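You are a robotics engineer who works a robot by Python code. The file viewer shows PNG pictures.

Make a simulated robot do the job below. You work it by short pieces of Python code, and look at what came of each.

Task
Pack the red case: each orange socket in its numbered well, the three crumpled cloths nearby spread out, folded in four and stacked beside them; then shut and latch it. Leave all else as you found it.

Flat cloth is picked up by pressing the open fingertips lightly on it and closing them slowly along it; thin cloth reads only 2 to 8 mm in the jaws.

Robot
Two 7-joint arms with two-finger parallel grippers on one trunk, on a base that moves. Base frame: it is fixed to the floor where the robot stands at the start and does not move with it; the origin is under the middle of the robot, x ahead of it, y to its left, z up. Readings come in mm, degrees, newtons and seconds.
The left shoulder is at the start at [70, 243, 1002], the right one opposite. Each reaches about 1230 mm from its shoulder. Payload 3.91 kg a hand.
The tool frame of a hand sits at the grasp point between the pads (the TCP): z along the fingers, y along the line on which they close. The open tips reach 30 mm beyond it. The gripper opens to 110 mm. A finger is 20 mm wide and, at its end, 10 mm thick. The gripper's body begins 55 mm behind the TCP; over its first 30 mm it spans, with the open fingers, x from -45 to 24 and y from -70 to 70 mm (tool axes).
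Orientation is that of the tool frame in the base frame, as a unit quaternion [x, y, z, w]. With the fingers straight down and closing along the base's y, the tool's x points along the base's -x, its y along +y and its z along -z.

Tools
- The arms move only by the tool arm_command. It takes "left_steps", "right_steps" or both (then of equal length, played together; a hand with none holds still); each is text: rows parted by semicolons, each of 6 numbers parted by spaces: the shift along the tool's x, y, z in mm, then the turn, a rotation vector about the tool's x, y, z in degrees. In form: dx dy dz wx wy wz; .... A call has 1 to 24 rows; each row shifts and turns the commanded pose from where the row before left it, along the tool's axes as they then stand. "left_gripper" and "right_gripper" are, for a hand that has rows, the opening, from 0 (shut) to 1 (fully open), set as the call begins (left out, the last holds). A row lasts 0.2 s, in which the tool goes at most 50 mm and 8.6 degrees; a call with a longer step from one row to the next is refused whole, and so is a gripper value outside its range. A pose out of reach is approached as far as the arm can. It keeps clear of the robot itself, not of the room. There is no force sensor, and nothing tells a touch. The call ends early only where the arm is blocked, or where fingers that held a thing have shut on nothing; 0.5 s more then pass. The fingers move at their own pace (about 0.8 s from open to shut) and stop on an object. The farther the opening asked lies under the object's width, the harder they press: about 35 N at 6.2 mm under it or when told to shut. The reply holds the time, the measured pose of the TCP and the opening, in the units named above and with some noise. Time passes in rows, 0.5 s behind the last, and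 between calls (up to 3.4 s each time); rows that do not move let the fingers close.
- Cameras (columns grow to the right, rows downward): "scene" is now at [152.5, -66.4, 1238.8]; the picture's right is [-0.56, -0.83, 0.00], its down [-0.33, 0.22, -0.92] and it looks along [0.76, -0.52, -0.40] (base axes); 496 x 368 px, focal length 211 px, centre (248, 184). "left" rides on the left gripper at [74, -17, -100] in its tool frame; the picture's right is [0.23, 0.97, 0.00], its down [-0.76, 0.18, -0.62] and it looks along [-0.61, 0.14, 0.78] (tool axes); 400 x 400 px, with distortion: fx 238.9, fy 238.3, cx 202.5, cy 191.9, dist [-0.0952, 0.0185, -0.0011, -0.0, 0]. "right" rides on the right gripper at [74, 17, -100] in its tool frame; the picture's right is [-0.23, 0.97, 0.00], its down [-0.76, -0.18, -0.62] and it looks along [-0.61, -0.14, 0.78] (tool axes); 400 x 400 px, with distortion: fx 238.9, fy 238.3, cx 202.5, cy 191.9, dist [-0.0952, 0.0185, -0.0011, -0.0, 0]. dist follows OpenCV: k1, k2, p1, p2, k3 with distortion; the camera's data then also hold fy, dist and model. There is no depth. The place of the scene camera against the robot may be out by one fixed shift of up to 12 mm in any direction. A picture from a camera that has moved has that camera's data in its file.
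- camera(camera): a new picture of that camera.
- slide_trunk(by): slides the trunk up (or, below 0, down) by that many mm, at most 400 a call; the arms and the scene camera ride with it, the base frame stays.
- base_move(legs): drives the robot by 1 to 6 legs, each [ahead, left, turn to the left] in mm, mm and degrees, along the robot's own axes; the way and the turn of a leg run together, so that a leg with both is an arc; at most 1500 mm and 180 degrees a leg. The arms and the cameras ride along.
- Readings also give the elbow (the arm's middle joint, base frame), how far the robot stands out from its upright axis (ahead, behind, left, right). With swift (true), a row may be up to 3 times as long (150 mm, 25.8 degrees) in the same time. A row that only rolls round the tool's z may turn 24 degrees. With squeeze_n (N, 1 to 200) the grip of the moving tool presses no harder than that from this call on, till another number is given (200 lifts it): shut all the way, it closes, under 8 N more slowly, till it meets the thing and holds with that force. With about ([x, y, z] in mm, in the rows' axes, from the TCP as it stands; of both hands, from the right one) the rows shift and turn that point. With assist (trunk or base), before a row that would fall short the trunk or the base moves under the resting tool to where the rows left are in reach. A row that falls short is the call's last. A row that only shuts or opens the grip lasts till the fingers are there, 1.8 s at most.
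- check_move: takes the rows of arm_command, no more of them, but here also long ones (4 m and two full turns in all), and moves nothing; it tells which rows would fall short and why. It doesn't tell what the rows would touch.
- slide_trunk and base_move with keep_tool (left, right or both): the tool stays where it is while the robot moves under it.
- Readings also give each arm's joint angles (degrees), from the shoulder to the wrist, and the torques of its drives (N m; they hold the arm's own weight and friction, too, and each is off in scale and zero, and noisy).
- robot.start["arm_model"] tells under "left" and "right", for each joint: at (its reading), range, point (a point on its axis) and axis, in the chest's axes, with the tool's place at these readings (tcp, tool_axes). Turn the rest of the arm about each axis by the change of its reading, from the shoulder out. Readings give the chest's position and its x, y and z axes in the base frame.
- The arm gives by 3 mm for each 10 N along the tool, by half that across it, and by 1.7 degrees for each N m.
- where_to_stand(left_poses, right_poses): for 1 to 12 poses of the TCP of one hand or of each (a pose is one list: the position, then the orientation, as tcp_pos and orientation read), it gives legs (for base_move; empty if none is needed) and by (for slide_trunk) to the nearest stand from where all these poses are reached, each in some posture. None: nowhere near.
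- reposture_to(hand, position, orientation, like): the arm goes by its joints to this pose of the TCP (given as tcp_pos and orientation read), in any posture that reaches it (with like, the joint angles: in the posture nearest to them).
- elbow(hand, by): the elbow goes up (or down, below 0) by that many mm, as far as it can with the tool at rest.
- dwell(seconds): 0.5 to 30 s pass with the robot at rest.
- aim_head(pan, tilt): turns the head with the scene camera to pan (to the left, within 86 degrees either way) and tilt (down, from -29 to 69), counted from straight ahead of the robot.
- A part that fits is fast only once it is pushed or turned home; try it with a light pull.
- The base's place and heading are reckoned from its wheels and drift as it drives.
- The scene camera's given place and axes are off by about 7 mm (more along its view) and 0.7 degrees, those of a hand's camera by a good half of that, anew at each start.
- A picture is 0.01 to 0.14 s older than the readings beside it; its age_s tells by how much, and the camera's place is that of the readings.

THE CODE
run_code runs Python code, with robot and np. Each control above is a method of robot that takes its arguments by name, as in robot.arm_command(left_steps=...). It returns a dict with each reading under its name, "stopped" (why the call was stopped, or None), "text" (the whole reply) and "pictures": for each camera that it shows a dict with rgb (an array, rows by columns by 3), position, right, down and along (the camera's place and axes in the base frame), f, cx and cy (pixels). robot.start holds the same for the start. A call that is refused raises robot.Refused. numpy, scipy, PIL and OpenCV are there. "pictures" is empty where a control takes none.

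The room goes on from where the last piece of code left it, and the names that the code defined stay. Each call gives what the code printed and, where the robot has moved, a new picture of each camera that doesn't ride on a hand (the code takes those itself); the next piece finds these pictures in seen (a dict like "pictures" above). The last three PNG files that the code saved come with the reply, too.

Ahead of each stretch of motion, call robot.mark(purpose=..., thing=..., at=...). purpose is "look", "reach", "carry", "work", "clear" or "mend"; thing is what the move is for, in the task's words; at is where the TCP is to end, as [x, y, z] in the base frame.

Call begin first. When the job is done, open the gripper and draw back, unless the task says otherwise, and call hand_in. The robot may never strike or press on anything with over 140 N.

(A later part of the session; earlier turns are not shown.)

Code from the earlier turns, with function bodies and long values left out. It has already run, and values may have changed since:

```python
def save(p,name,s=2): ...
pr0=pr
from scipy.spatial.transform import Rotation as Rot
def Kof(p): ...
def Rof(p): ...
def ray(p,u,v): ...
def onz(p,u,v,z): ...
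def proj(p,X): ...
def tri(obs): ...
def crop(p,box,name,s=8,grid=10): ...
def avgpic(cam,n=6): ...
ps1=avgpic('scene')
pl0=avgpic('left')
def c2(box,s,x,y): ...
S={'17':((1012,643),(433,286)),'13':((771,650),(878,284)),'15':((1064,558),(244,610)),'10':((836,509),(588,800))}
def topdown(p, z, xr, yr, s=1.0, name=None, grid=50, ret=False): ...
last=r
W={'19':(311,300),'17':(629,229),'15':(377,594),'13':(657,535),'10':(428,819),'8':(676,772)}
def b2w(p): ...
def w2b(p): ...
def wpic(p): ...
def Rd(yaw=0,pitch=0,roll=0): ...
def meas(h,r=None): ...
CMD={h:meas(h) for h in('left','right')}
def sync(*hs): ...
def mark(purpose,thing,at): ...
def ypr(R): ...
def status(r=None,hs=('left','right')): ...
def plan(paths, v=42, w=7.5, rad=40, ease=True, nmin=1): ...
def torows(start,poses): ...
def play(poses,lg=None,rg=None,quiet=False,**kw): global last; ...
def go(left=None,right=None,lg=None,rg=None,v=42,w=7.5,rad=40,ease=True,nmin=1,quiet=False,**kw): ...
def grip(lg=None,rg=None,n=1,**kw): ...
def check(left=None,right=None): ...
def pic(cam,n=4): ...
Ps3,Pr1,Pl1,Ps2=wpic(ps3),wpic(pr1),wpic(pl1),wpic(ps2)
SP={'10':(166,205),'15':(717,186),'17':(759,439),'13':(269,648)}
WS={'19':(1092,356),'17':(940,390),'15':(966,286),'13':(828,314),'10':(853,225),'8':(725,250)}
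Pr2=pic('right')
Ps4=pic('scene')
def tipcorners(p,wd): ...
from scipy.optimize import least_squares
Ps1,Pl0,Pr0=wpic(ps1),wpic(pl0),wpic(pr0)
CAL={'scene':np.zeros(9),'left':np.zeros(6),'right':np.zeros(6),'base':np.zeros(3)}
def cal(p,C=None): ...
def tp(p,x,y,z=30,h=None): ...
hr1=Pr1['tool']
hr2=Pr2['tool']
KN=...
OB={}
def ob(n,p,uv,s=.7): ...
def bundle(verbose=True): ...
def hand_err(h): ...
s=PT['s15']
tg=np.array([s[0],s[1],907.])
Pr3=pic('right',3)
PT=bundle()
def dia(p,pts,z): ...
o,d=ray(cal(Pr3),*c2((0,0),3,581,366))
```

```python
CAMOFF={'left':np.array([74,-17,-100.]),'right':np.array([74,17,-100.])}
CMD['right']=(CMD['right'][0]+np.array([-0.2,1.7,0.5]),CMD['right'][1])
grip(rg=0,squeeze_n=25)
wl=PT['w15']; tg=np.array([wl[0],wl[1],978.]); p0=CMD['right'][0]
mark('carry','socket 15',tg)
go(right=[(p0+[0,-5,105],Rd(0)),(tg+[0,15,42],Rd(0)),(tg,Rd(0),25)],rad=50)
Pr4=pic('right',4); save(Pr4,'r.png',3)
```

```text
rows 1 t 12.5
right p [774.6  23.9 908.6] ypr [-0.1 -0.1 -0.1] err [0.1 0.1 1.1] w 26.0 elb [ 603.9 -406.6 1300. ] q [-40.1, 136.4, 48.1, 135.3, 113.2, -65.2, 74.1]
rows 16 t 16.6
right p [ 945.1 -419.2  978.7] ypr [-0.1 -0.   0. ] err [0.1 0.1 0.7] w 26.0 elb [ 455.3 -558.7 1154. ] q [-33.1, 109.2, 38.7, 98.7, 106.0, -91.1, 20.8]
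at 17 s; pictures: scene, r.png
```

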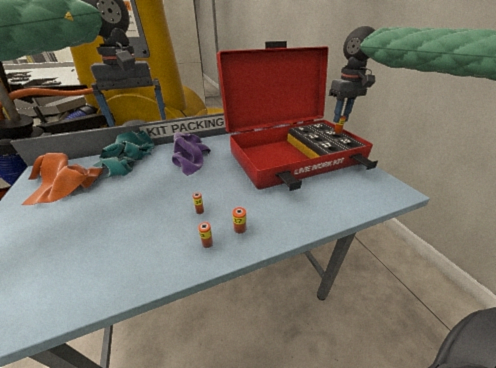

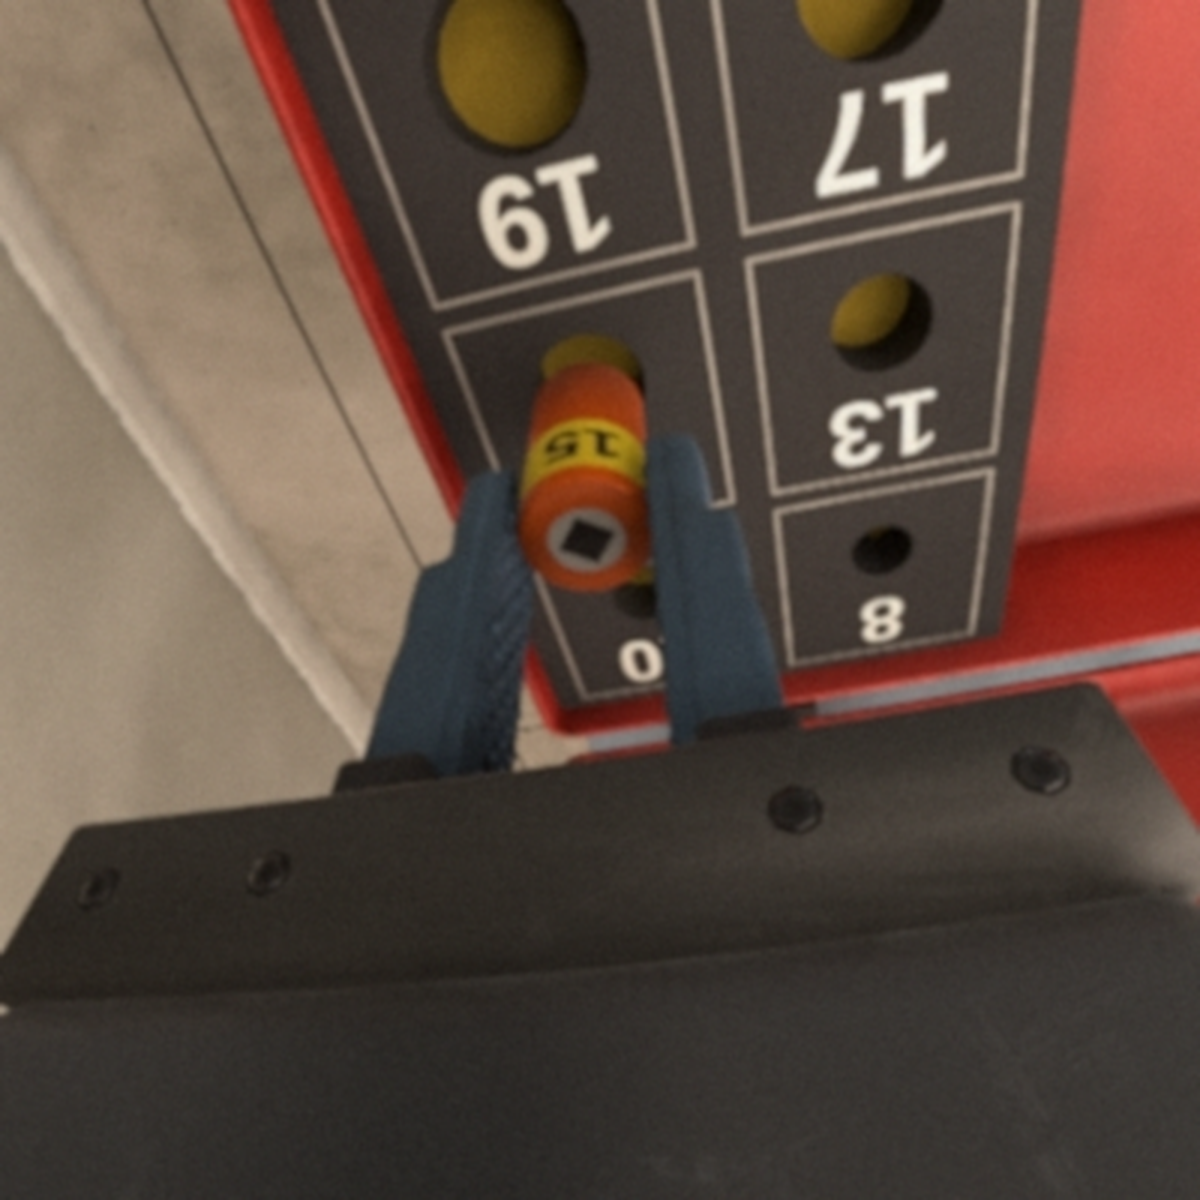

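```python
F={'19BL':((233,518),(437,307)),'19BR':((477,461),(693,243)),'15TL':((238,541),(447,333)),'15TR':((483,485),(698,271)),'15BR':((519,719),(733,501)),
'17BL':((524,455),(744,234)),'17BR':((779,401),(1021,175)),'13TL':((528,477),(749,260)),'13TR':((779,423),(1019,203)),'13BL':((562,710),(774,493)),'8TL':((563,729),(776,512)),'8BL':((587,913),(791,665)),'8BR':((787,876),(973,633)),'10BL':((357,953),(585,700))}
for k,(a,b) in F.items(): ob('f'+k,Pr1,c2((130,0),5,*a),.5); ob('f'+k,Pr4,c2((0,0),3,*b),.5)
ob('w13',Pr4,c2((0,0),3,882,321),.5); ob('w8',Pr4,c2((0,0),3,883,550),.5)
PT=bundle()
ZF=np.median([PT['f'+k][2] for k in F]); print('ZF',ZF)
a=topdown(cal(Pr1),ZF,(830,1080),(-470,-290),4,'a.png',grid=10)
a=topdown(cal(Pr4),ZF,(830,1080),(-470,-290),4,'b.png',grid=10)
t,R=Pr4['tool']; print(t)
print('socket top in hand',onz(cal(Pr4),*c2((0,0),3,588,541),t[2]-13.5)-t, 'before', PT['s15']-Pr3['tool'][0])
print('bottom near edge',onz(cal(Pr4),*c2((0,0),3,590,362),t[2]-68.5)-t)
```

```text
{'scene': array([ 1.78,  0.1 ,  3.26, -0.27,  0.22,  0.85, -3.39, -2.7 , -1.31]), 'left': array([-0.16,  3.46,  0.39, -0.24, -0.  , -0.04]), 'right': array([ 3.54, -6.84, -0.1 , -0.9 ,  0.55,  0.09]), 'base': array([ 6.85, -0.06,  0.18])}
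KN res [0.8 2.  0.3 0.3 1.3 0.9 2.5 0.4 0.6 0.3 0.3 1.1 0.1 0.7 0.5]
s17 [715.4  36.  893.5] sd [0.5 0.4 1.6] res [0.2 0.3 0.4 0.1 0. ]
s13 [702.6 115.1 892.9] sd [0.6 0.7 1.6] res [0.2 0.1 0.1 0.2]
s15 [775.2  22.  893.9] sd [0.9 0.4 1.4] res [0.3 0.1 0.6 0.8 0.2]
s10 [805.6 109.5 893.8] sd [1.1 0.7 1.3] res [0.1 0.4 0.8 0.3 0.1]
w19 [ 869.  -418.9  894.8] sd [1.2 1.  4.1] res [0.  0.2]
w17 [ 869.7 -342.3  893.8] sd [1.1 1.1 3.6] res [0.  0.1]
w15 [ 945.2 -419.   894.9] sd [2.1 1.1 4.4] res [0. 0.]
w13 [ 944.2 -342.2  896.3] sd [1.5 1.1 3.3] res [0.1 0.2 0.1]
w10 [1021.1 -418.8  894.1] sd [3.7 1.3 5.4] res [0.2 0.7]
w8 [1019.3 -341.8  896.8] sd [2.6 1.1 3.1] res [0.3 0.2 0.1]
purpleC [979.2 116.8 842.2] sd [1.8 1.5 4.6] res [0.  0.2]
latchL1 [ 757.3 -115.4  873.1] sd [1.5 2.1 3.2] res [0.1 0.1 0.3]
f19BL [ 917.  -452.3  891.4] sd [1.7 1.7 6. ] res [0.2 0.1]
f19BR [ 916.4 -386.2  892.2] sd [ 4.9  1.1 17.6] res [0. 0.]
f15TL [ 925.6 -453.7  886.2] sd [2.1 1.8 6.5] res [0.5 0.3]
f15TR [ 928.9 -384.9  873.8] sd [ 8.7  1.7 28. ] res [0.1 0. ]
f15BR [ 994.2 -386.   890.9] sd [4.8 0.7 7.3] res [0.1 0.1]
f17BL [ 915.2 -374.6  898.6] sd [ 3.3  1.5 11.8] res [0.3 0.2]
f17BR [ 916.  -308.6  894.6] sd [1.1 1.7 3.6] res [0.4 0.2]
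f13TL [ 921.4 -374.2  898.4] sd [ 4.1  1.7 13.2] res [0.2 0.1]
f13TR [ 922.2 -308.5  894.6] sd [1.3 1.7 3.7] res [0.5 0.3]
f13BL [ 993.9 -373.3  891.1] sd [4.6 1.  7. ] res [0.2 0.1]
f8TL [ 997.2 -374.   896.4] sd [4.3 0.9 6.2] res [0. 0.]
f8BL [1069.8 -373.6  892.9] sd [4.3 0.9 4.2] res [0.2 0.1]
f8BR [1069.  -307.2  893.3] sd [3.6 1.7 3.5] res [0. 0.]
f10BL [1067.8 -451.6  895.3] sd [4.1 1.3 4.1] res [0.7 0.4]
ZF 893.1281737951557
[ 945.1 -419.2  978.7]
socket top in hand [  0.5   0.7 -13.5] before [  0.8  -1.8 -13.5]
bottom near edge [-11.9   3.5 -68.5]
at 17 s; pictures: a.png, b.png
```

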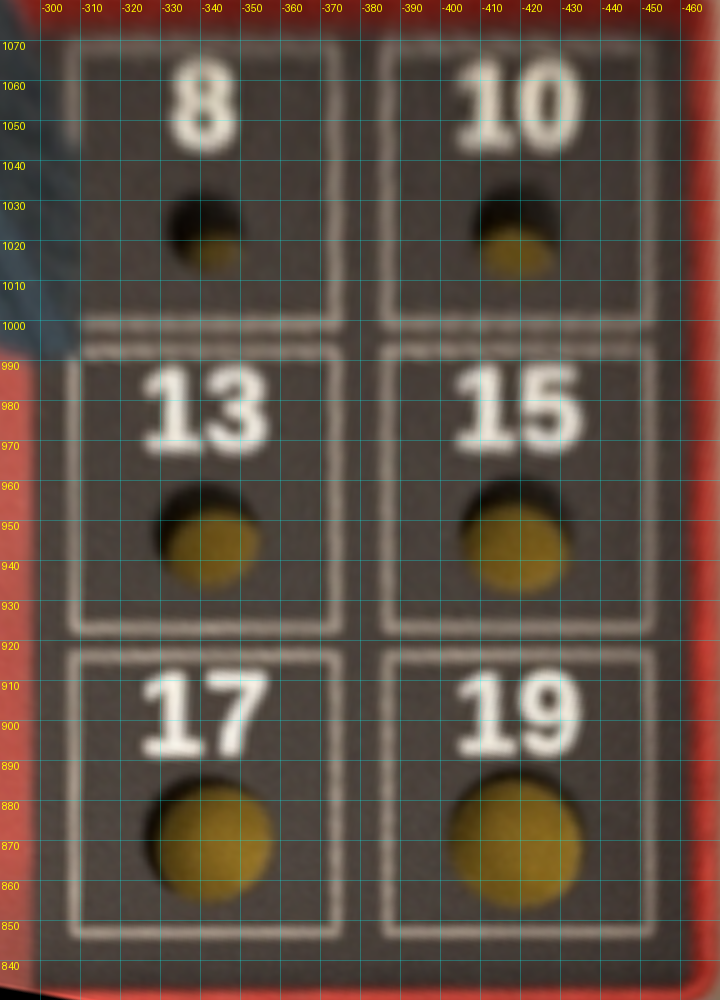

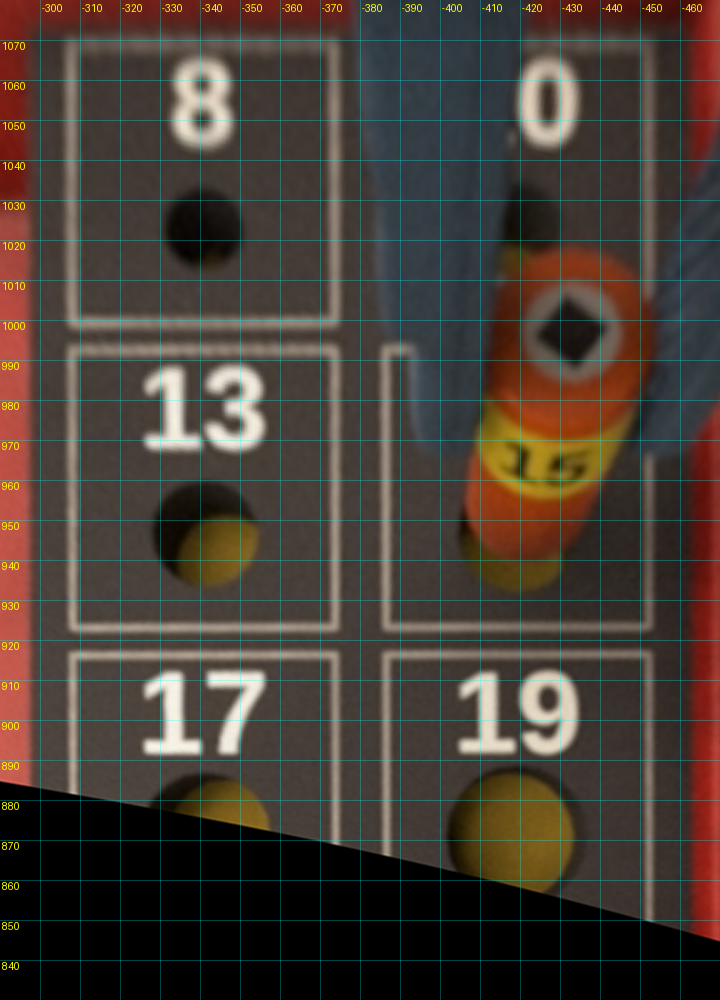

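```python
WELL={'15':np.array([946.7,-419.0]),'13':np.array([946.5,-341.3]),'17':np.array([870.5,-341.5]),'10':np.array([1023,-419.])}
tg=np.array([946.2,-419.6,942.5])
mark('carry','socket 15',tg)
go(right=[(tg+[0,0,24],Rd(0),12),(tg,Rd(0),7)],rad=5)
print(last['right_joint torques'])
Pr5=pic('right',3); crop(Pr5,(120,80,280,240),'r.png',5)
```

```text
rows 6 t 18.2
right p [ 945.7 -419.4  944.5] ypr [-0.1  0.1 -0.1] err [-0.5  0.2  2. ] w 26.0 elb [ 456.9 -561.9 1141. ] q [-35.6, 108.2, 38.6, 99.7, 104.3, -88.7, 21.2]
[27.44, 29.91, 20.27, -1.62, 0.59, -0.2, -0.35]
at 18 s; pictures: scene, r.png
```

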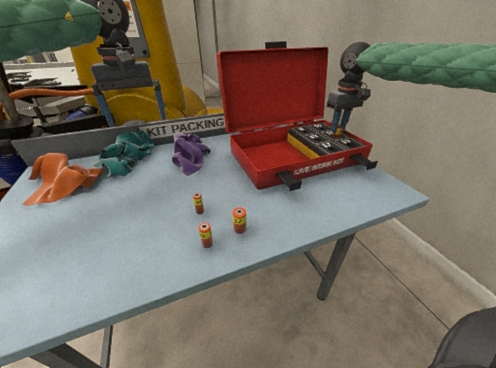

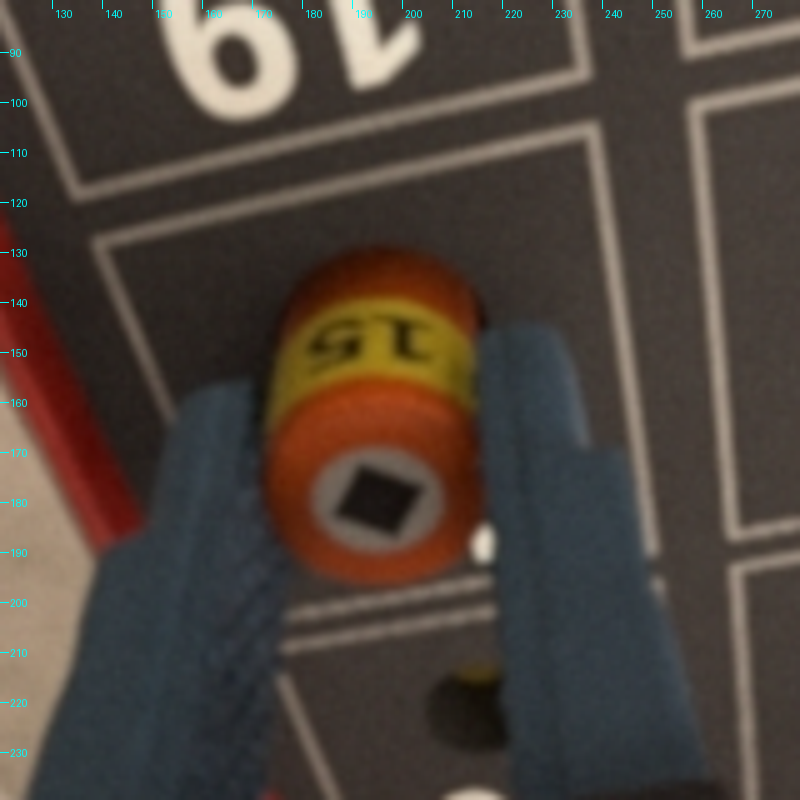

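```python
mark('work','socket 15',tg+[0,0,-3])
go(right=[(tg+[0,0,-3],Rd(0),5)])
print(last['right_joint torques'])
Pr6=pic('right',3); crop(Pr6,(120,80,280,240),'r.png',5)
```

```text
rows 1 t 18.5
right p [ 945.8 -419.6  944.4] ypr [-0.1  0.   0.1] err [-0.4  0.   4.9] w 26.0 elb [ 456.9 -561.9 1141. ] q [-35.6, 108.2, 38.6, 99.6, 104.5, -88.6, 21.0]
[24.06, 27.74, 17.56, -0.2, 0.02, 0.29, -0.21]
at 19 s; pictures: scene, r.png
```

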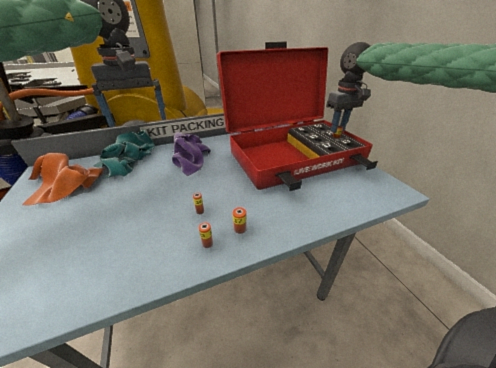

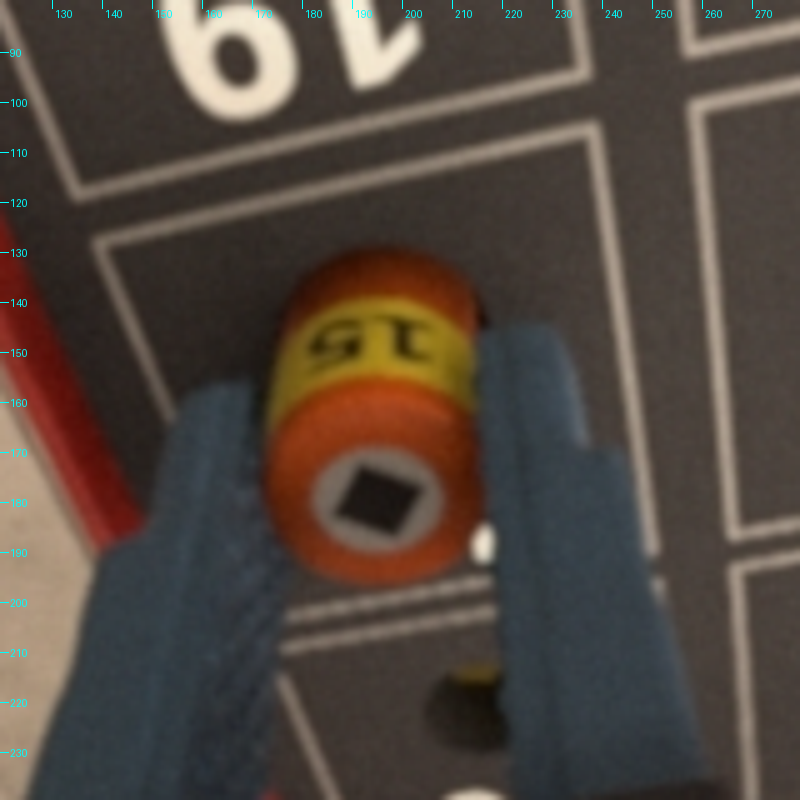

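```python
def onv(p,u,v,V):
    o,d=ray(p,u,v); return o+d*(V-o[1])/d[1]
def onu(p,u,v,U):
    o,d=ray(p,u,v); return o+d*(U-o[0])/d[0]
c3=cal(Ps3)
for n,uv in {'lid top R':c2((85,40),4,972,30),'lid bottom R':c2((215,100),8,868,135),'rim back R':c2((215,100),8,880,160),'rim front R':c2((215,100),8,1262,355)}.items(): print(n,onv(c3,*uv,-468))
for n,uv in {'rim front L':c2((215,100),8,345,565),'rim back L':c2((215,100),8,122,287)}.items(): print(n,onz(c3,*uv,912))
print('bottom front L',onz(c3,*c2((215,100),8,352,714),840))
p0=CMD['right'][0]
mark('clear','socket 15',p0+[0,0,60])
grip(rg=46,quiet=True)
s=PT['s10']; tg=np.array([s[0],s[1],907.])
mark('reach','socket 10',tg)
go(right=[(p0+[0,0,70],Rd(0)),(tg+[0,-10,85],Rd(0)),(tg,Rd(0),25)],rad=45)
Pr7=pic('right',3); save(Pr7,'r.png',2)
```

```text
lid top R [1132.1 -468.  1150.2]
lid bottom R [1082.4 -468.   913.6]
rim back R [1070.  -468.   904.6]
rim front R [ 830.1 -468.   903. ]
rim front L [820.1 -55.7 912. ]
rim back L [1057.8  -57.5  912. ]
bottom front L [830.8 -64.6 840. ]
rows 19 t 23.6
right p [804.5 109.9 907.2] ypr [-0.1  0.   0.1] err [-1.1  0.4  0.2] w 45.9 elb [ 672.6 -331.4 1306. ] q [-46.6, 145.9, 55.4, 129.2, 114.3, -64.2, 79.2]
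at 24 s; pictures: scene, r.png
```

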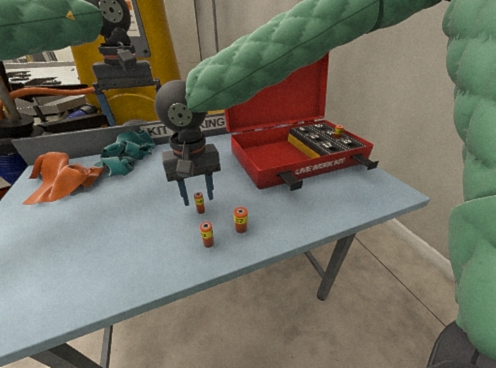

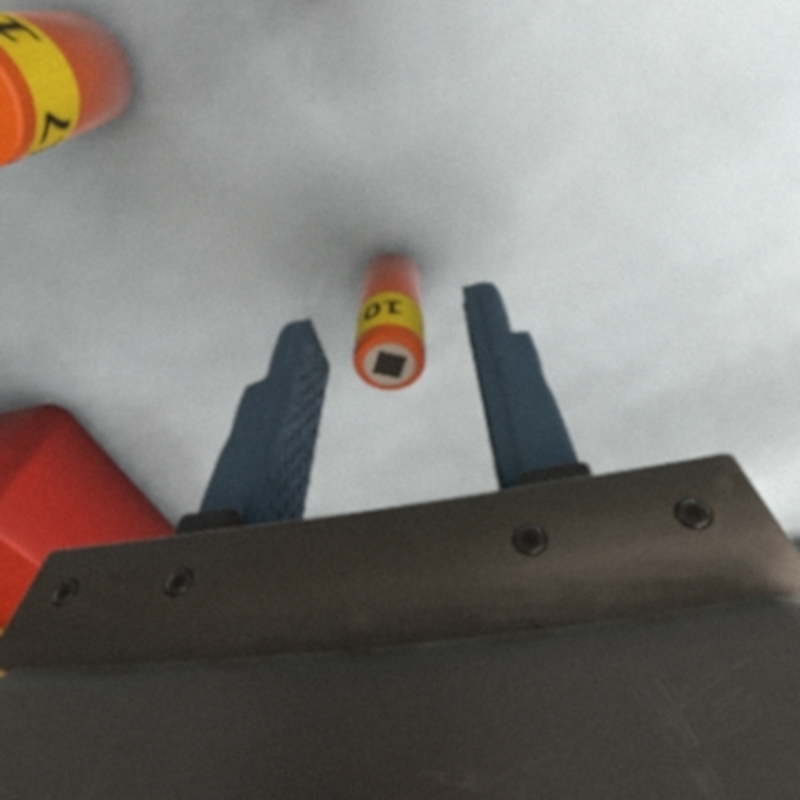

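```python
grip(rg=0,squeeze_n=25)
t,R=Pr7['tool']; print('offset before',onz(cal(Pr7),*c2((0,0),2,390,364),893.8)-t)
wl=WELL['10']; tg=np.array([wl[0]-1,wl[1]-.6,972.]); p0=CMD['right'][0]
mark('carry','socket 10',tg)
go(right=[(p0+[5,-5,105],Rd(0)),(tg+[-5,20,45],Rd(0)),(tg,Rd(0),25)],rad=50)
Pr8=pic('right',4); save(Pr8,'r.png',2)
t,R=Pr8['tool']
print('socket top in hand',onz(cal(Pr8),*c2((0,0),2,392,362),t[2]-13.5)-t)
topdown(cal(Pr8),ZF,(940,1080),(-470,-300),5,'b.png',grid=10)
```

```text
rows 1 t 25.0
right p [805.3 109.  908. ] ypr [-0.1  0.   0.1] err [-0.4 -0.5  1. ] w 19.8 elb [ 671.5 -332.3 1306. ] q [-46.6, 145.8, 55.3, 129.2, 114.4, -64.2, 79.0]
offset before [  1.2  -0.2 -13.4]
rows 18 t 29.6
right p [1021.8 -419.3  973.7] ypr [-0.1  0.   0.2] err [-0.2  0.3  1.7] w 19.8 elb [ 523.3 -529.7 1169. ] q [-44.8, 115.8, 46.5, 88.2, 107.8, -88.7, 17.3]
socket top in hand [  0.6   0.6 -13.5]
at 30 s; pictures: scene, r.png, b.png
```

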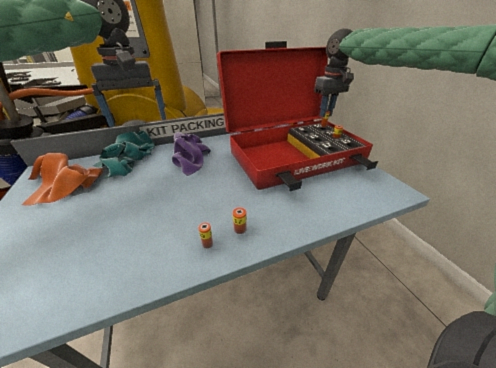

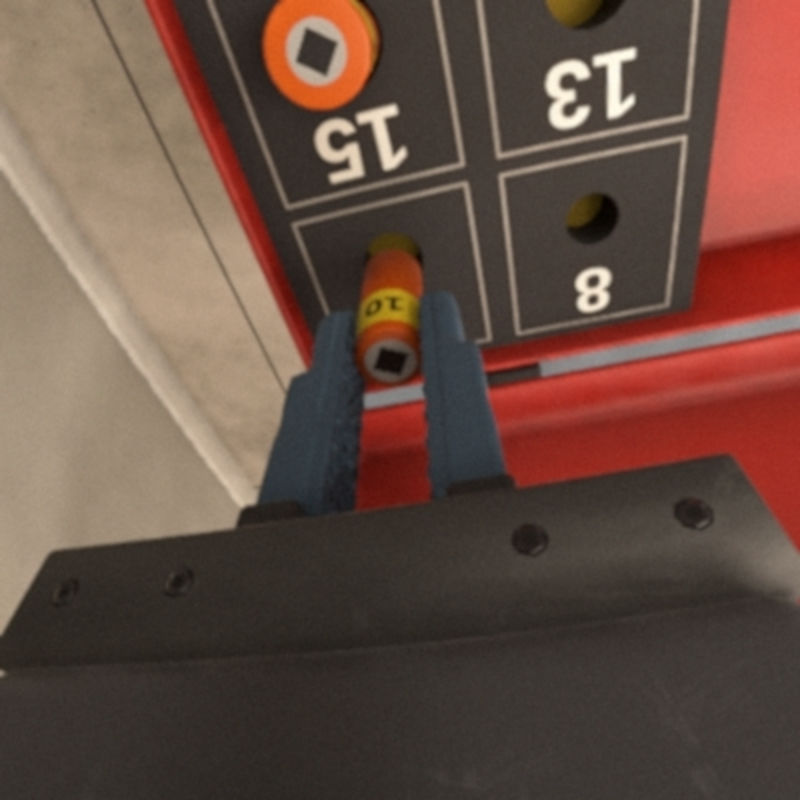

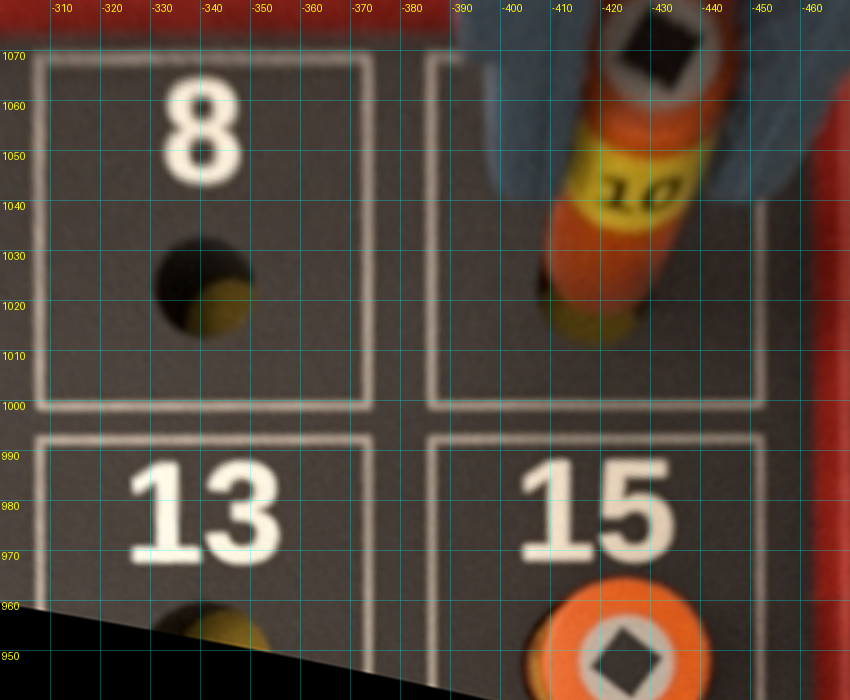

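```python
tg=np.array([1022.0,-419.6,940.])
mark('carry','socket 10',tg)
go(right=[(tg+[0,0,24],Rd(0),12),(tg,Rd(0),8)],rad=5)
P=pic('right',2); crop(P,(120,80,280,240),'r.png',4)
```

```text
rows 5 t 30.8
right p [1022.  -418.8  943.5] ypr [-0.   0.   0.2] err [-0.   0.8  3.5] w 19.8 elb [ 524.1 -531.8 1161. ] q [-46.2, 115.4, 45.4, 89.2, 107.1, -86.2, 17.6]
at 31 s; pictures: scene, r.png
```

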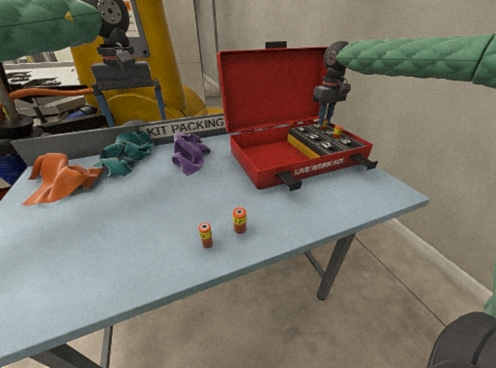

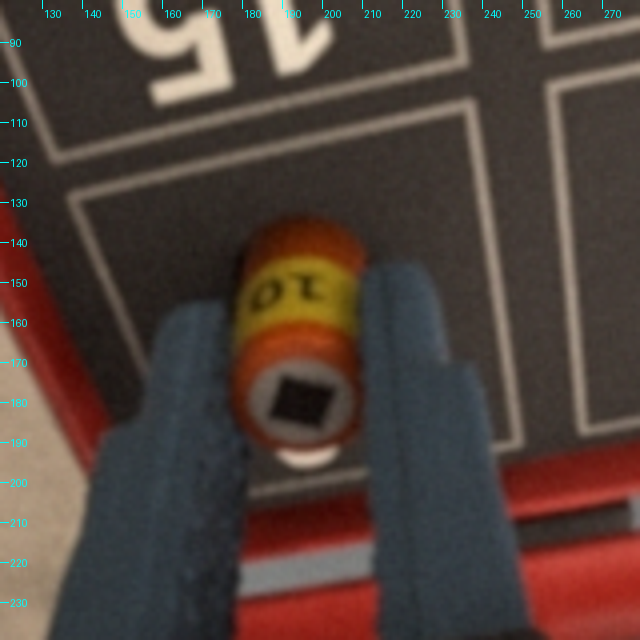

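```python
p0=CMD['right'][0]
s=PT['s13']; tg=np.array([s[0],s[1],907.])
r=check(right=[(p0+[0,0,70],Rd(0)),(tg+[0,-10,85],Rd(0)),(tg,Rd(0))])
print(b2w(last['chest position']))
```

```text
every row is in reach
[ 255.4  182.2 1002.4]
at 31 s; pictures: scene
```

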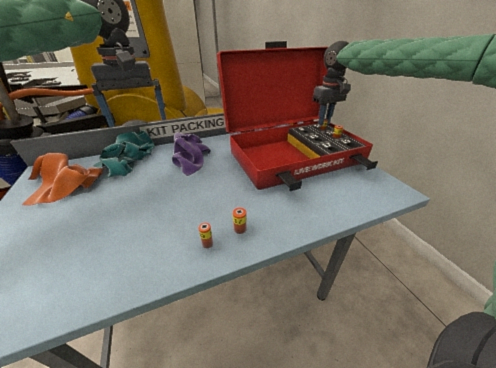

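```python
mark('clear','socket 10',p0+[0,0,60])
grip(rg=44,quiet=True)
mark('reach','socket 13',tg)
go(right=[(p0+[-3,0,70],Rd(0)),(tg+[0,-8,85],Rd(0)),(tg,Rd(0),25)],rad=45)
Pr7=pic('right',3); save(Pr7,'r.png',2)
```

```text
rows 20 t 36.7
right p [702.4 115.5 907.7] ypr [-0.1  0.   0.1] err [-0.2  0.4  0.7] w 43.7 elb [ 664.6 -339.5 1309. ] q [-46.0, 144.7, 60.5, 140.5, 112.8, -63.8, 91.1]
at 37 s; pictures: scene, r.png
```

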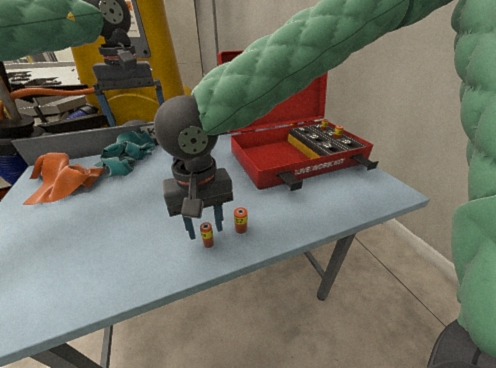

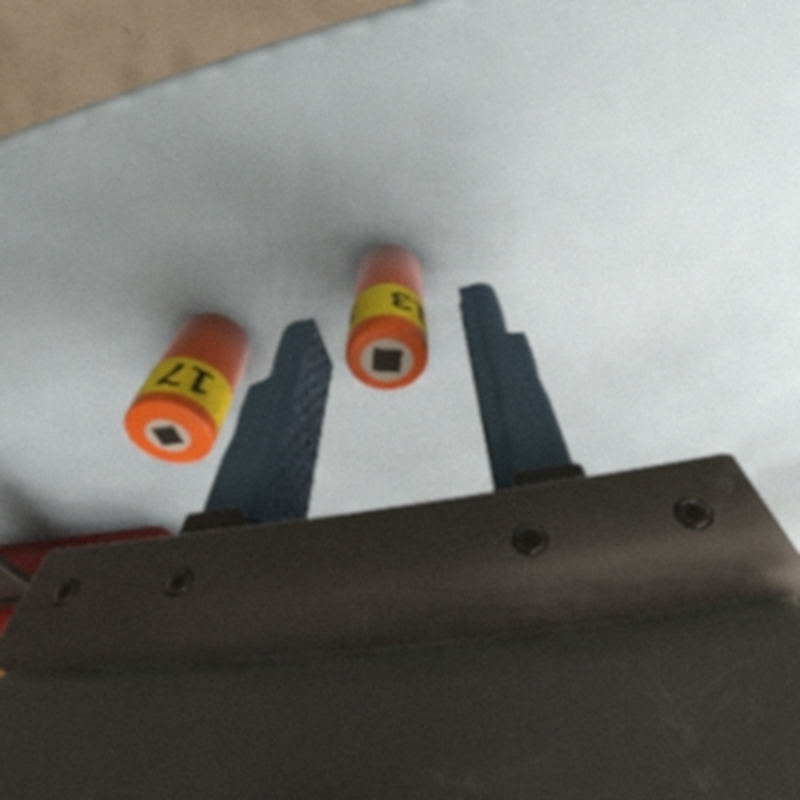

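```python
grip(rg=0,squeeze_n=25)
t,R=Pr7['tool']; off=onz(cal(Pr7),*c2((0,0),2,387,361),893.8)-t; print('offset before',off)
print('table edge',onz(cal(Pr7),0,70,840),onz(cal(Pr7),220,0,840))
wl=WELL['13']; tg=np.array([wl[0]-off[0],wl[1]-.6,972.]); p0=CMD['right'][0]
mark('carry','socket 13',tg)
go(right=[(p0+[5,0,110],Rd(0)),(tg+[-8,20,45],Rd(0)),(tg,Rd(0),25)],rad=45)
Pr8=pic('right',4); save(Pr8,'r.png',2)
topdown(cal(Pr8),ZF,(880,1020),(-430,-280),5,'b.png',grid=10)
```

```text
rows 1 t 38.3
right p [701.8 115.  908.1] ypr [-0.1  0.2  0.1] err [-0.9 -0.   1.1] w 22.9 elb [ 663.6 -339.4 1310. ] q [-45.8, 144.7, 60.4, 140.6, 112.7, -63.7, 91.2]
offset before [  0.3  -0.7 -13.9]
table edge [623.6   2.4 840. ] [624.  148.9 840. ]
rows 17 t 42.8
right p [ 944.8 -341.9  974.2] ypr [-0.  -0.  -0.1] err [-1.4  0.   2.2] w 22.9 elb [ 484.1 -554.1 1139. ] q [-43.6, 109.8, 51.9, 104.2, 104.8, -92.4, 29.7]
at 43 s; pictures: scene, r.png, b.png
```

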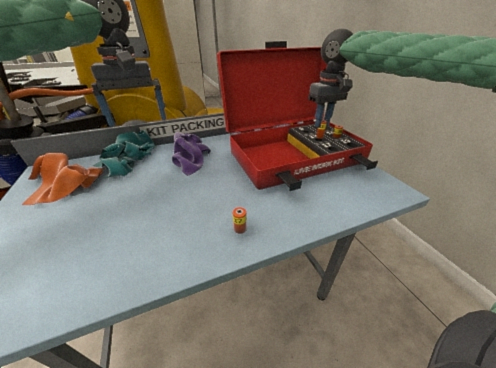

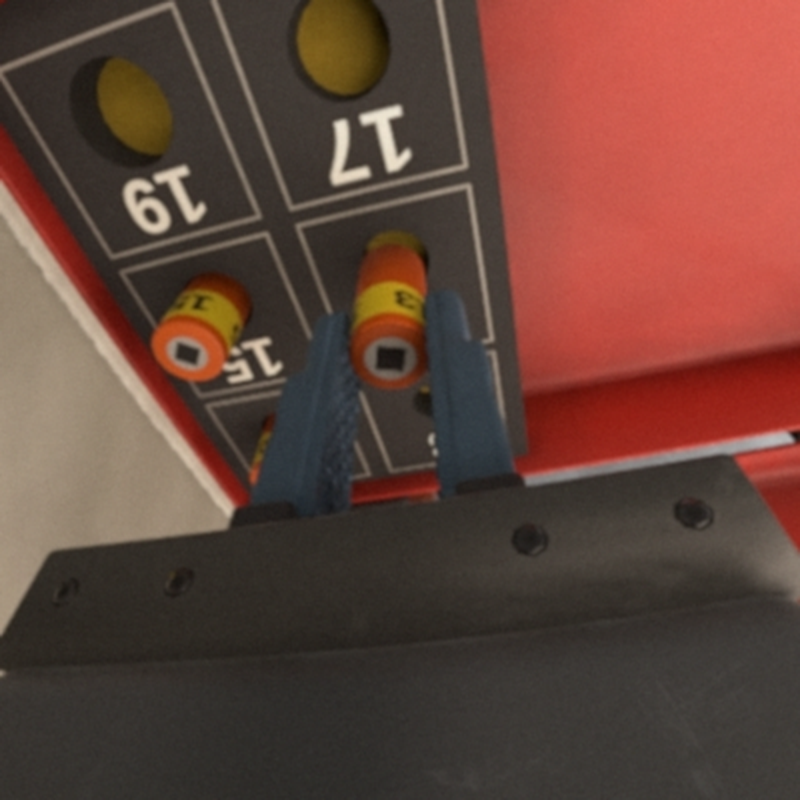

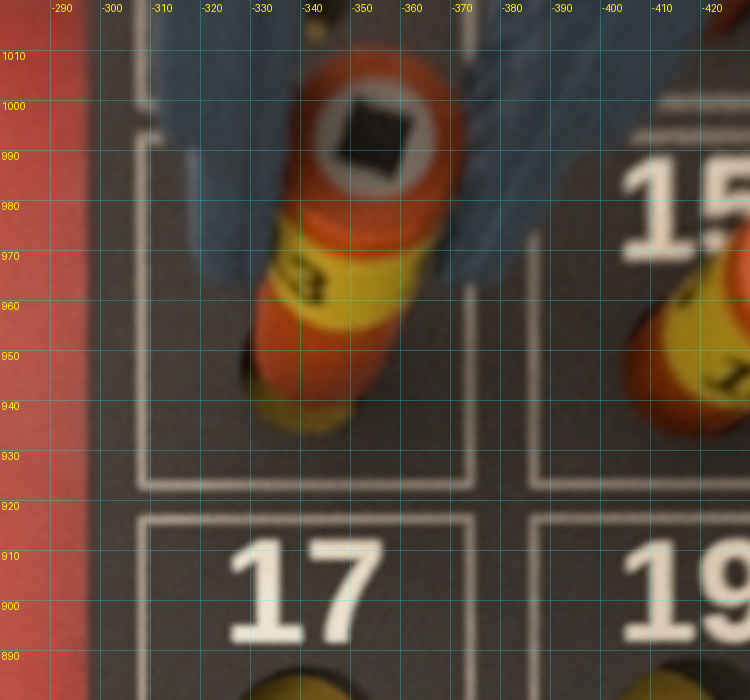

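```python
tg=np.array([947.9,-341.5,940.])
mark('carry','socket 13',tg)
go(right=[(tg+[0,0,25],Rd(0),10),(tg,Rd(0),8)],rad=3)
P=pic('right',2); crop(P,(120,80,280,240),'r.png',4)
```

```text
rows 5 t 44.0
right p [ 947.3 -341.3  944. ] ypr [-0.  -0.  -0.1] err [-0.6  0.2  4. ] w 22.9 elb [ 486.1 -554.4 1133. ] q [-45.0, 109.6, 50.4, 104.8, 103.7, -89.8, 29.9]
at 44 s; pictures: scene, r.png
```

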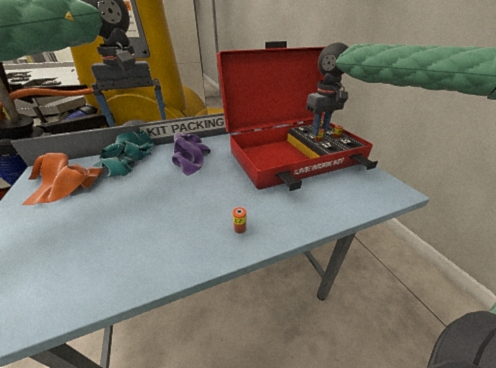

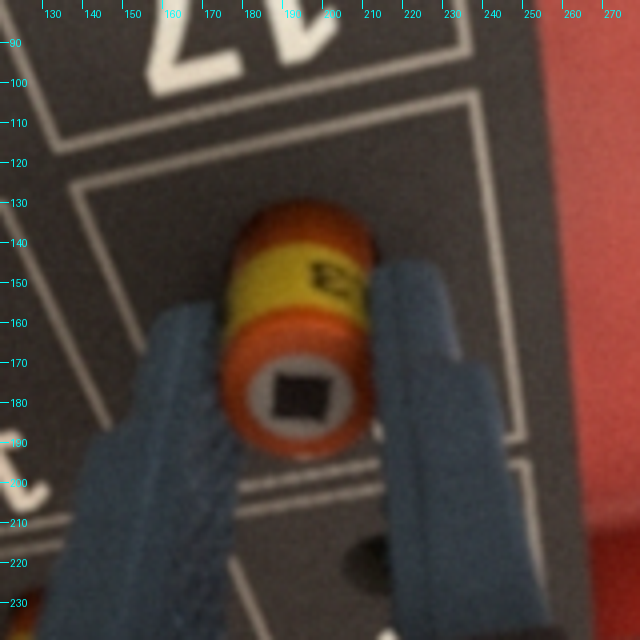

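```python
p0=CMD['right'][0]
s=PT['s17']; tg=np.array([s[0],s[1],907.])
mark('clear','socket 13',p0+[0,0,60])
grip(rg=50,quiet=True)
mark('reach','socket 17',tg)
go(right=[(p0+[0,0,70],Rd(0)),(tg+[0,-8,85],Rd(0)),(tg,Rd(0),25)],rad=45)
Pr7=pic('right',3); save(Pr7,'r.png',2)
```

```text
rows 16 t 48.2
right p [714.5  36.4 908.6] ypr [-0.  -0.1 -0.1] err [-1.   0.4  1.6] w 49.9 elb [ 614.4 -428.  1263. ] q [-45.5, 133.0, 57.8, 142.0, 110.5, -70.0, 83.4]
at 48 s; pictures: scene, r.png
```

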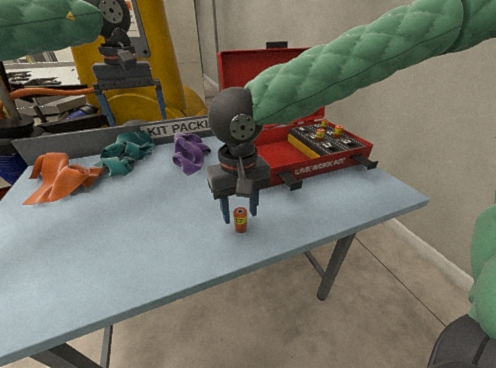

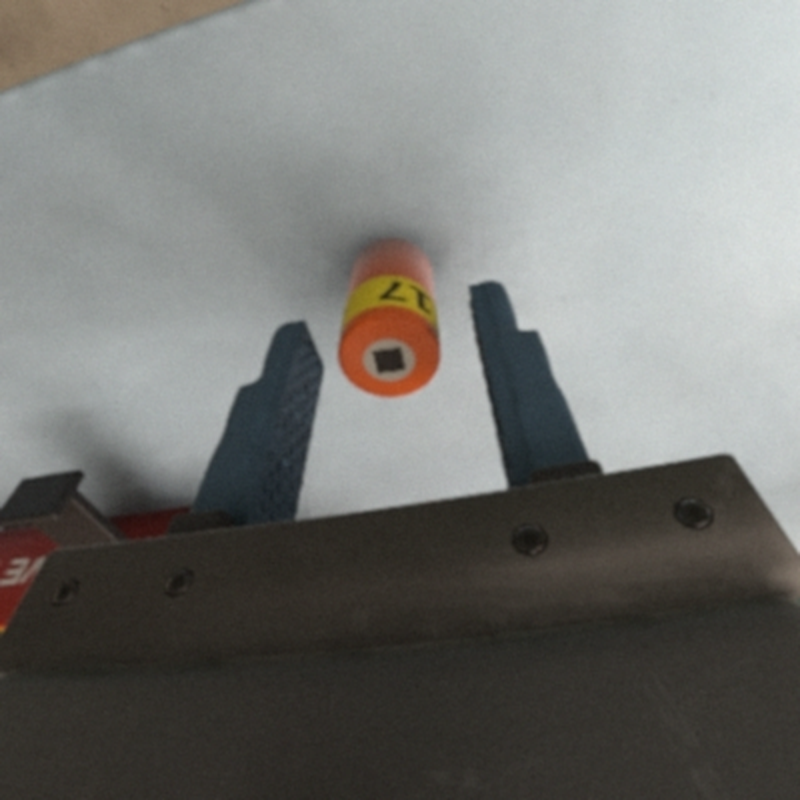

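```python
grip(rg=0,squeeze_n=25)
t,R=Pr7['tool']; off=onz(cal(Pr7),*c2((0,0),2,388,361),893.8)-t; print('offset before',off)
wl=WELL['17']; tg=np.array([wl[0]+0.8,wl[1]-.2,971.]); p0=CMD['right'][0]
mark('carry','socket 17',tg)
go(right=[(p0+[5,-10,105],Rd(0)),(tg+[-8,20,42],Rd(0)),(tg,Rd(0),25)],rad=45)
Pr8=pic('right',4); save(Pr8,'r.png',2)
topdown(cal(Pr8),ZF,(800,960),(-430,-280),5,'b.png',grid=10)
```

```text
rows 1 t 49.7
right p [715.   36.5 909.3] ypr [-0.1 -0.  -0.1] err [-0.5  0.5  2.3] w 29.1 elb [ 614.4 -428.1 1264. ] q [-45.4, 133.0, 57.7, 141.9, 110.5, -69.9, 83.4]
offset before [  1.   -0.7 -14.8]
rows 14 t 53.0
right p [ 870.6 -341.8  973.4] ypr [-0.   0.   0.1] err [-0.7 -0.1  2.4] w 29.1 elb [ 427.7 -578.4 1098. ] q [-38.8, 101.9, 51.7, 113.4, 103.1, -97.1, 33.2]
at 53 s; pictures: scene, r.png, b.png
```

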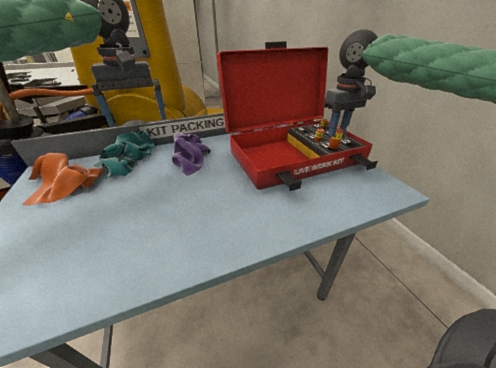

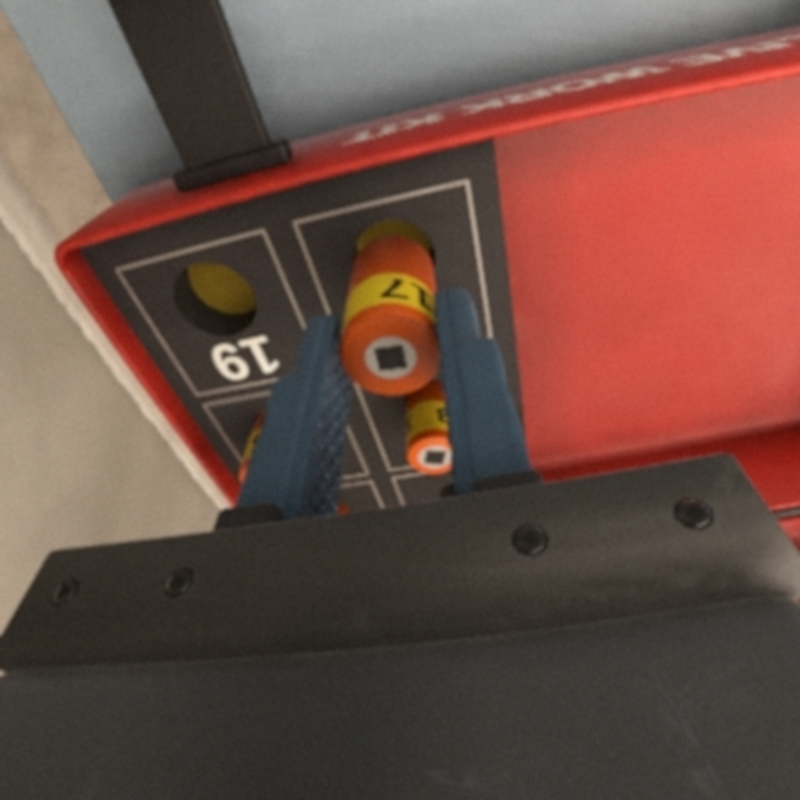

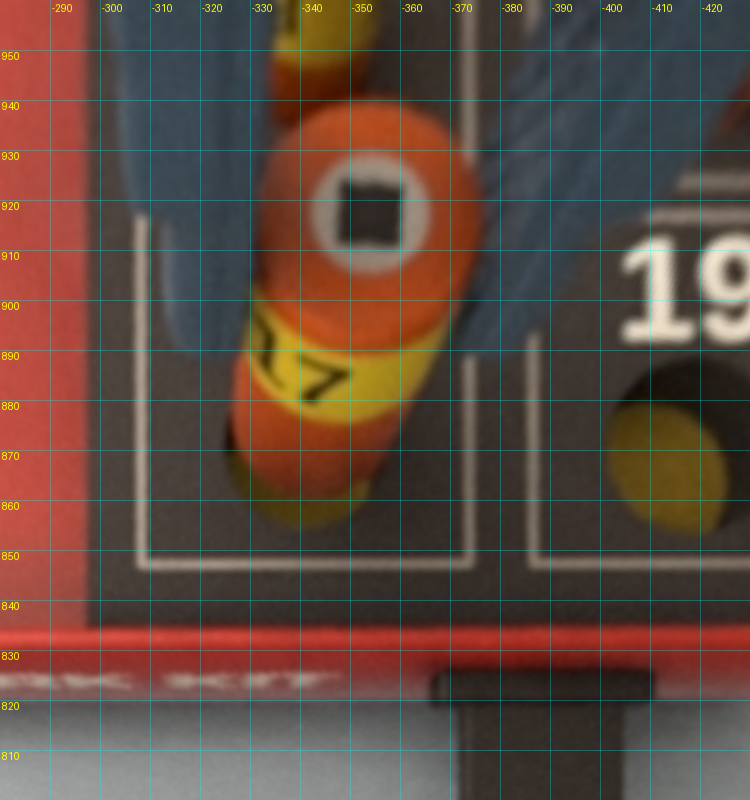

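```python
tg=np.array([871.2,-341.2,940.])
mark('carry','socket 17',tg)
go(right=[(tg+[0,0,25],Rd(0),10),(tg,Rd(0),8)],rad=3)
P=pic('right',2); crop(P,(120,80,280,240),'r.png',4)
topdown(cal(Pl1),850,(920,1280),(-20,640),2,'a.png',grid=50)
crop(Pl1,(40,35,170,215),'b.png',6)
```

```text
rows 5 t 54.2
right p [ 870.3 -341.   945.1] ypr [-0.   0.2 -0.1] err [-0.9  0.2  5.1] w 29.1 elb [ 426.5 -580.3 1090. ] q [-39.8, 101.2, 50.0, 114.4, 101.3, -94.7, 33.4]
at 54 s; pictures: scene, r.png, a.png, b.png
```

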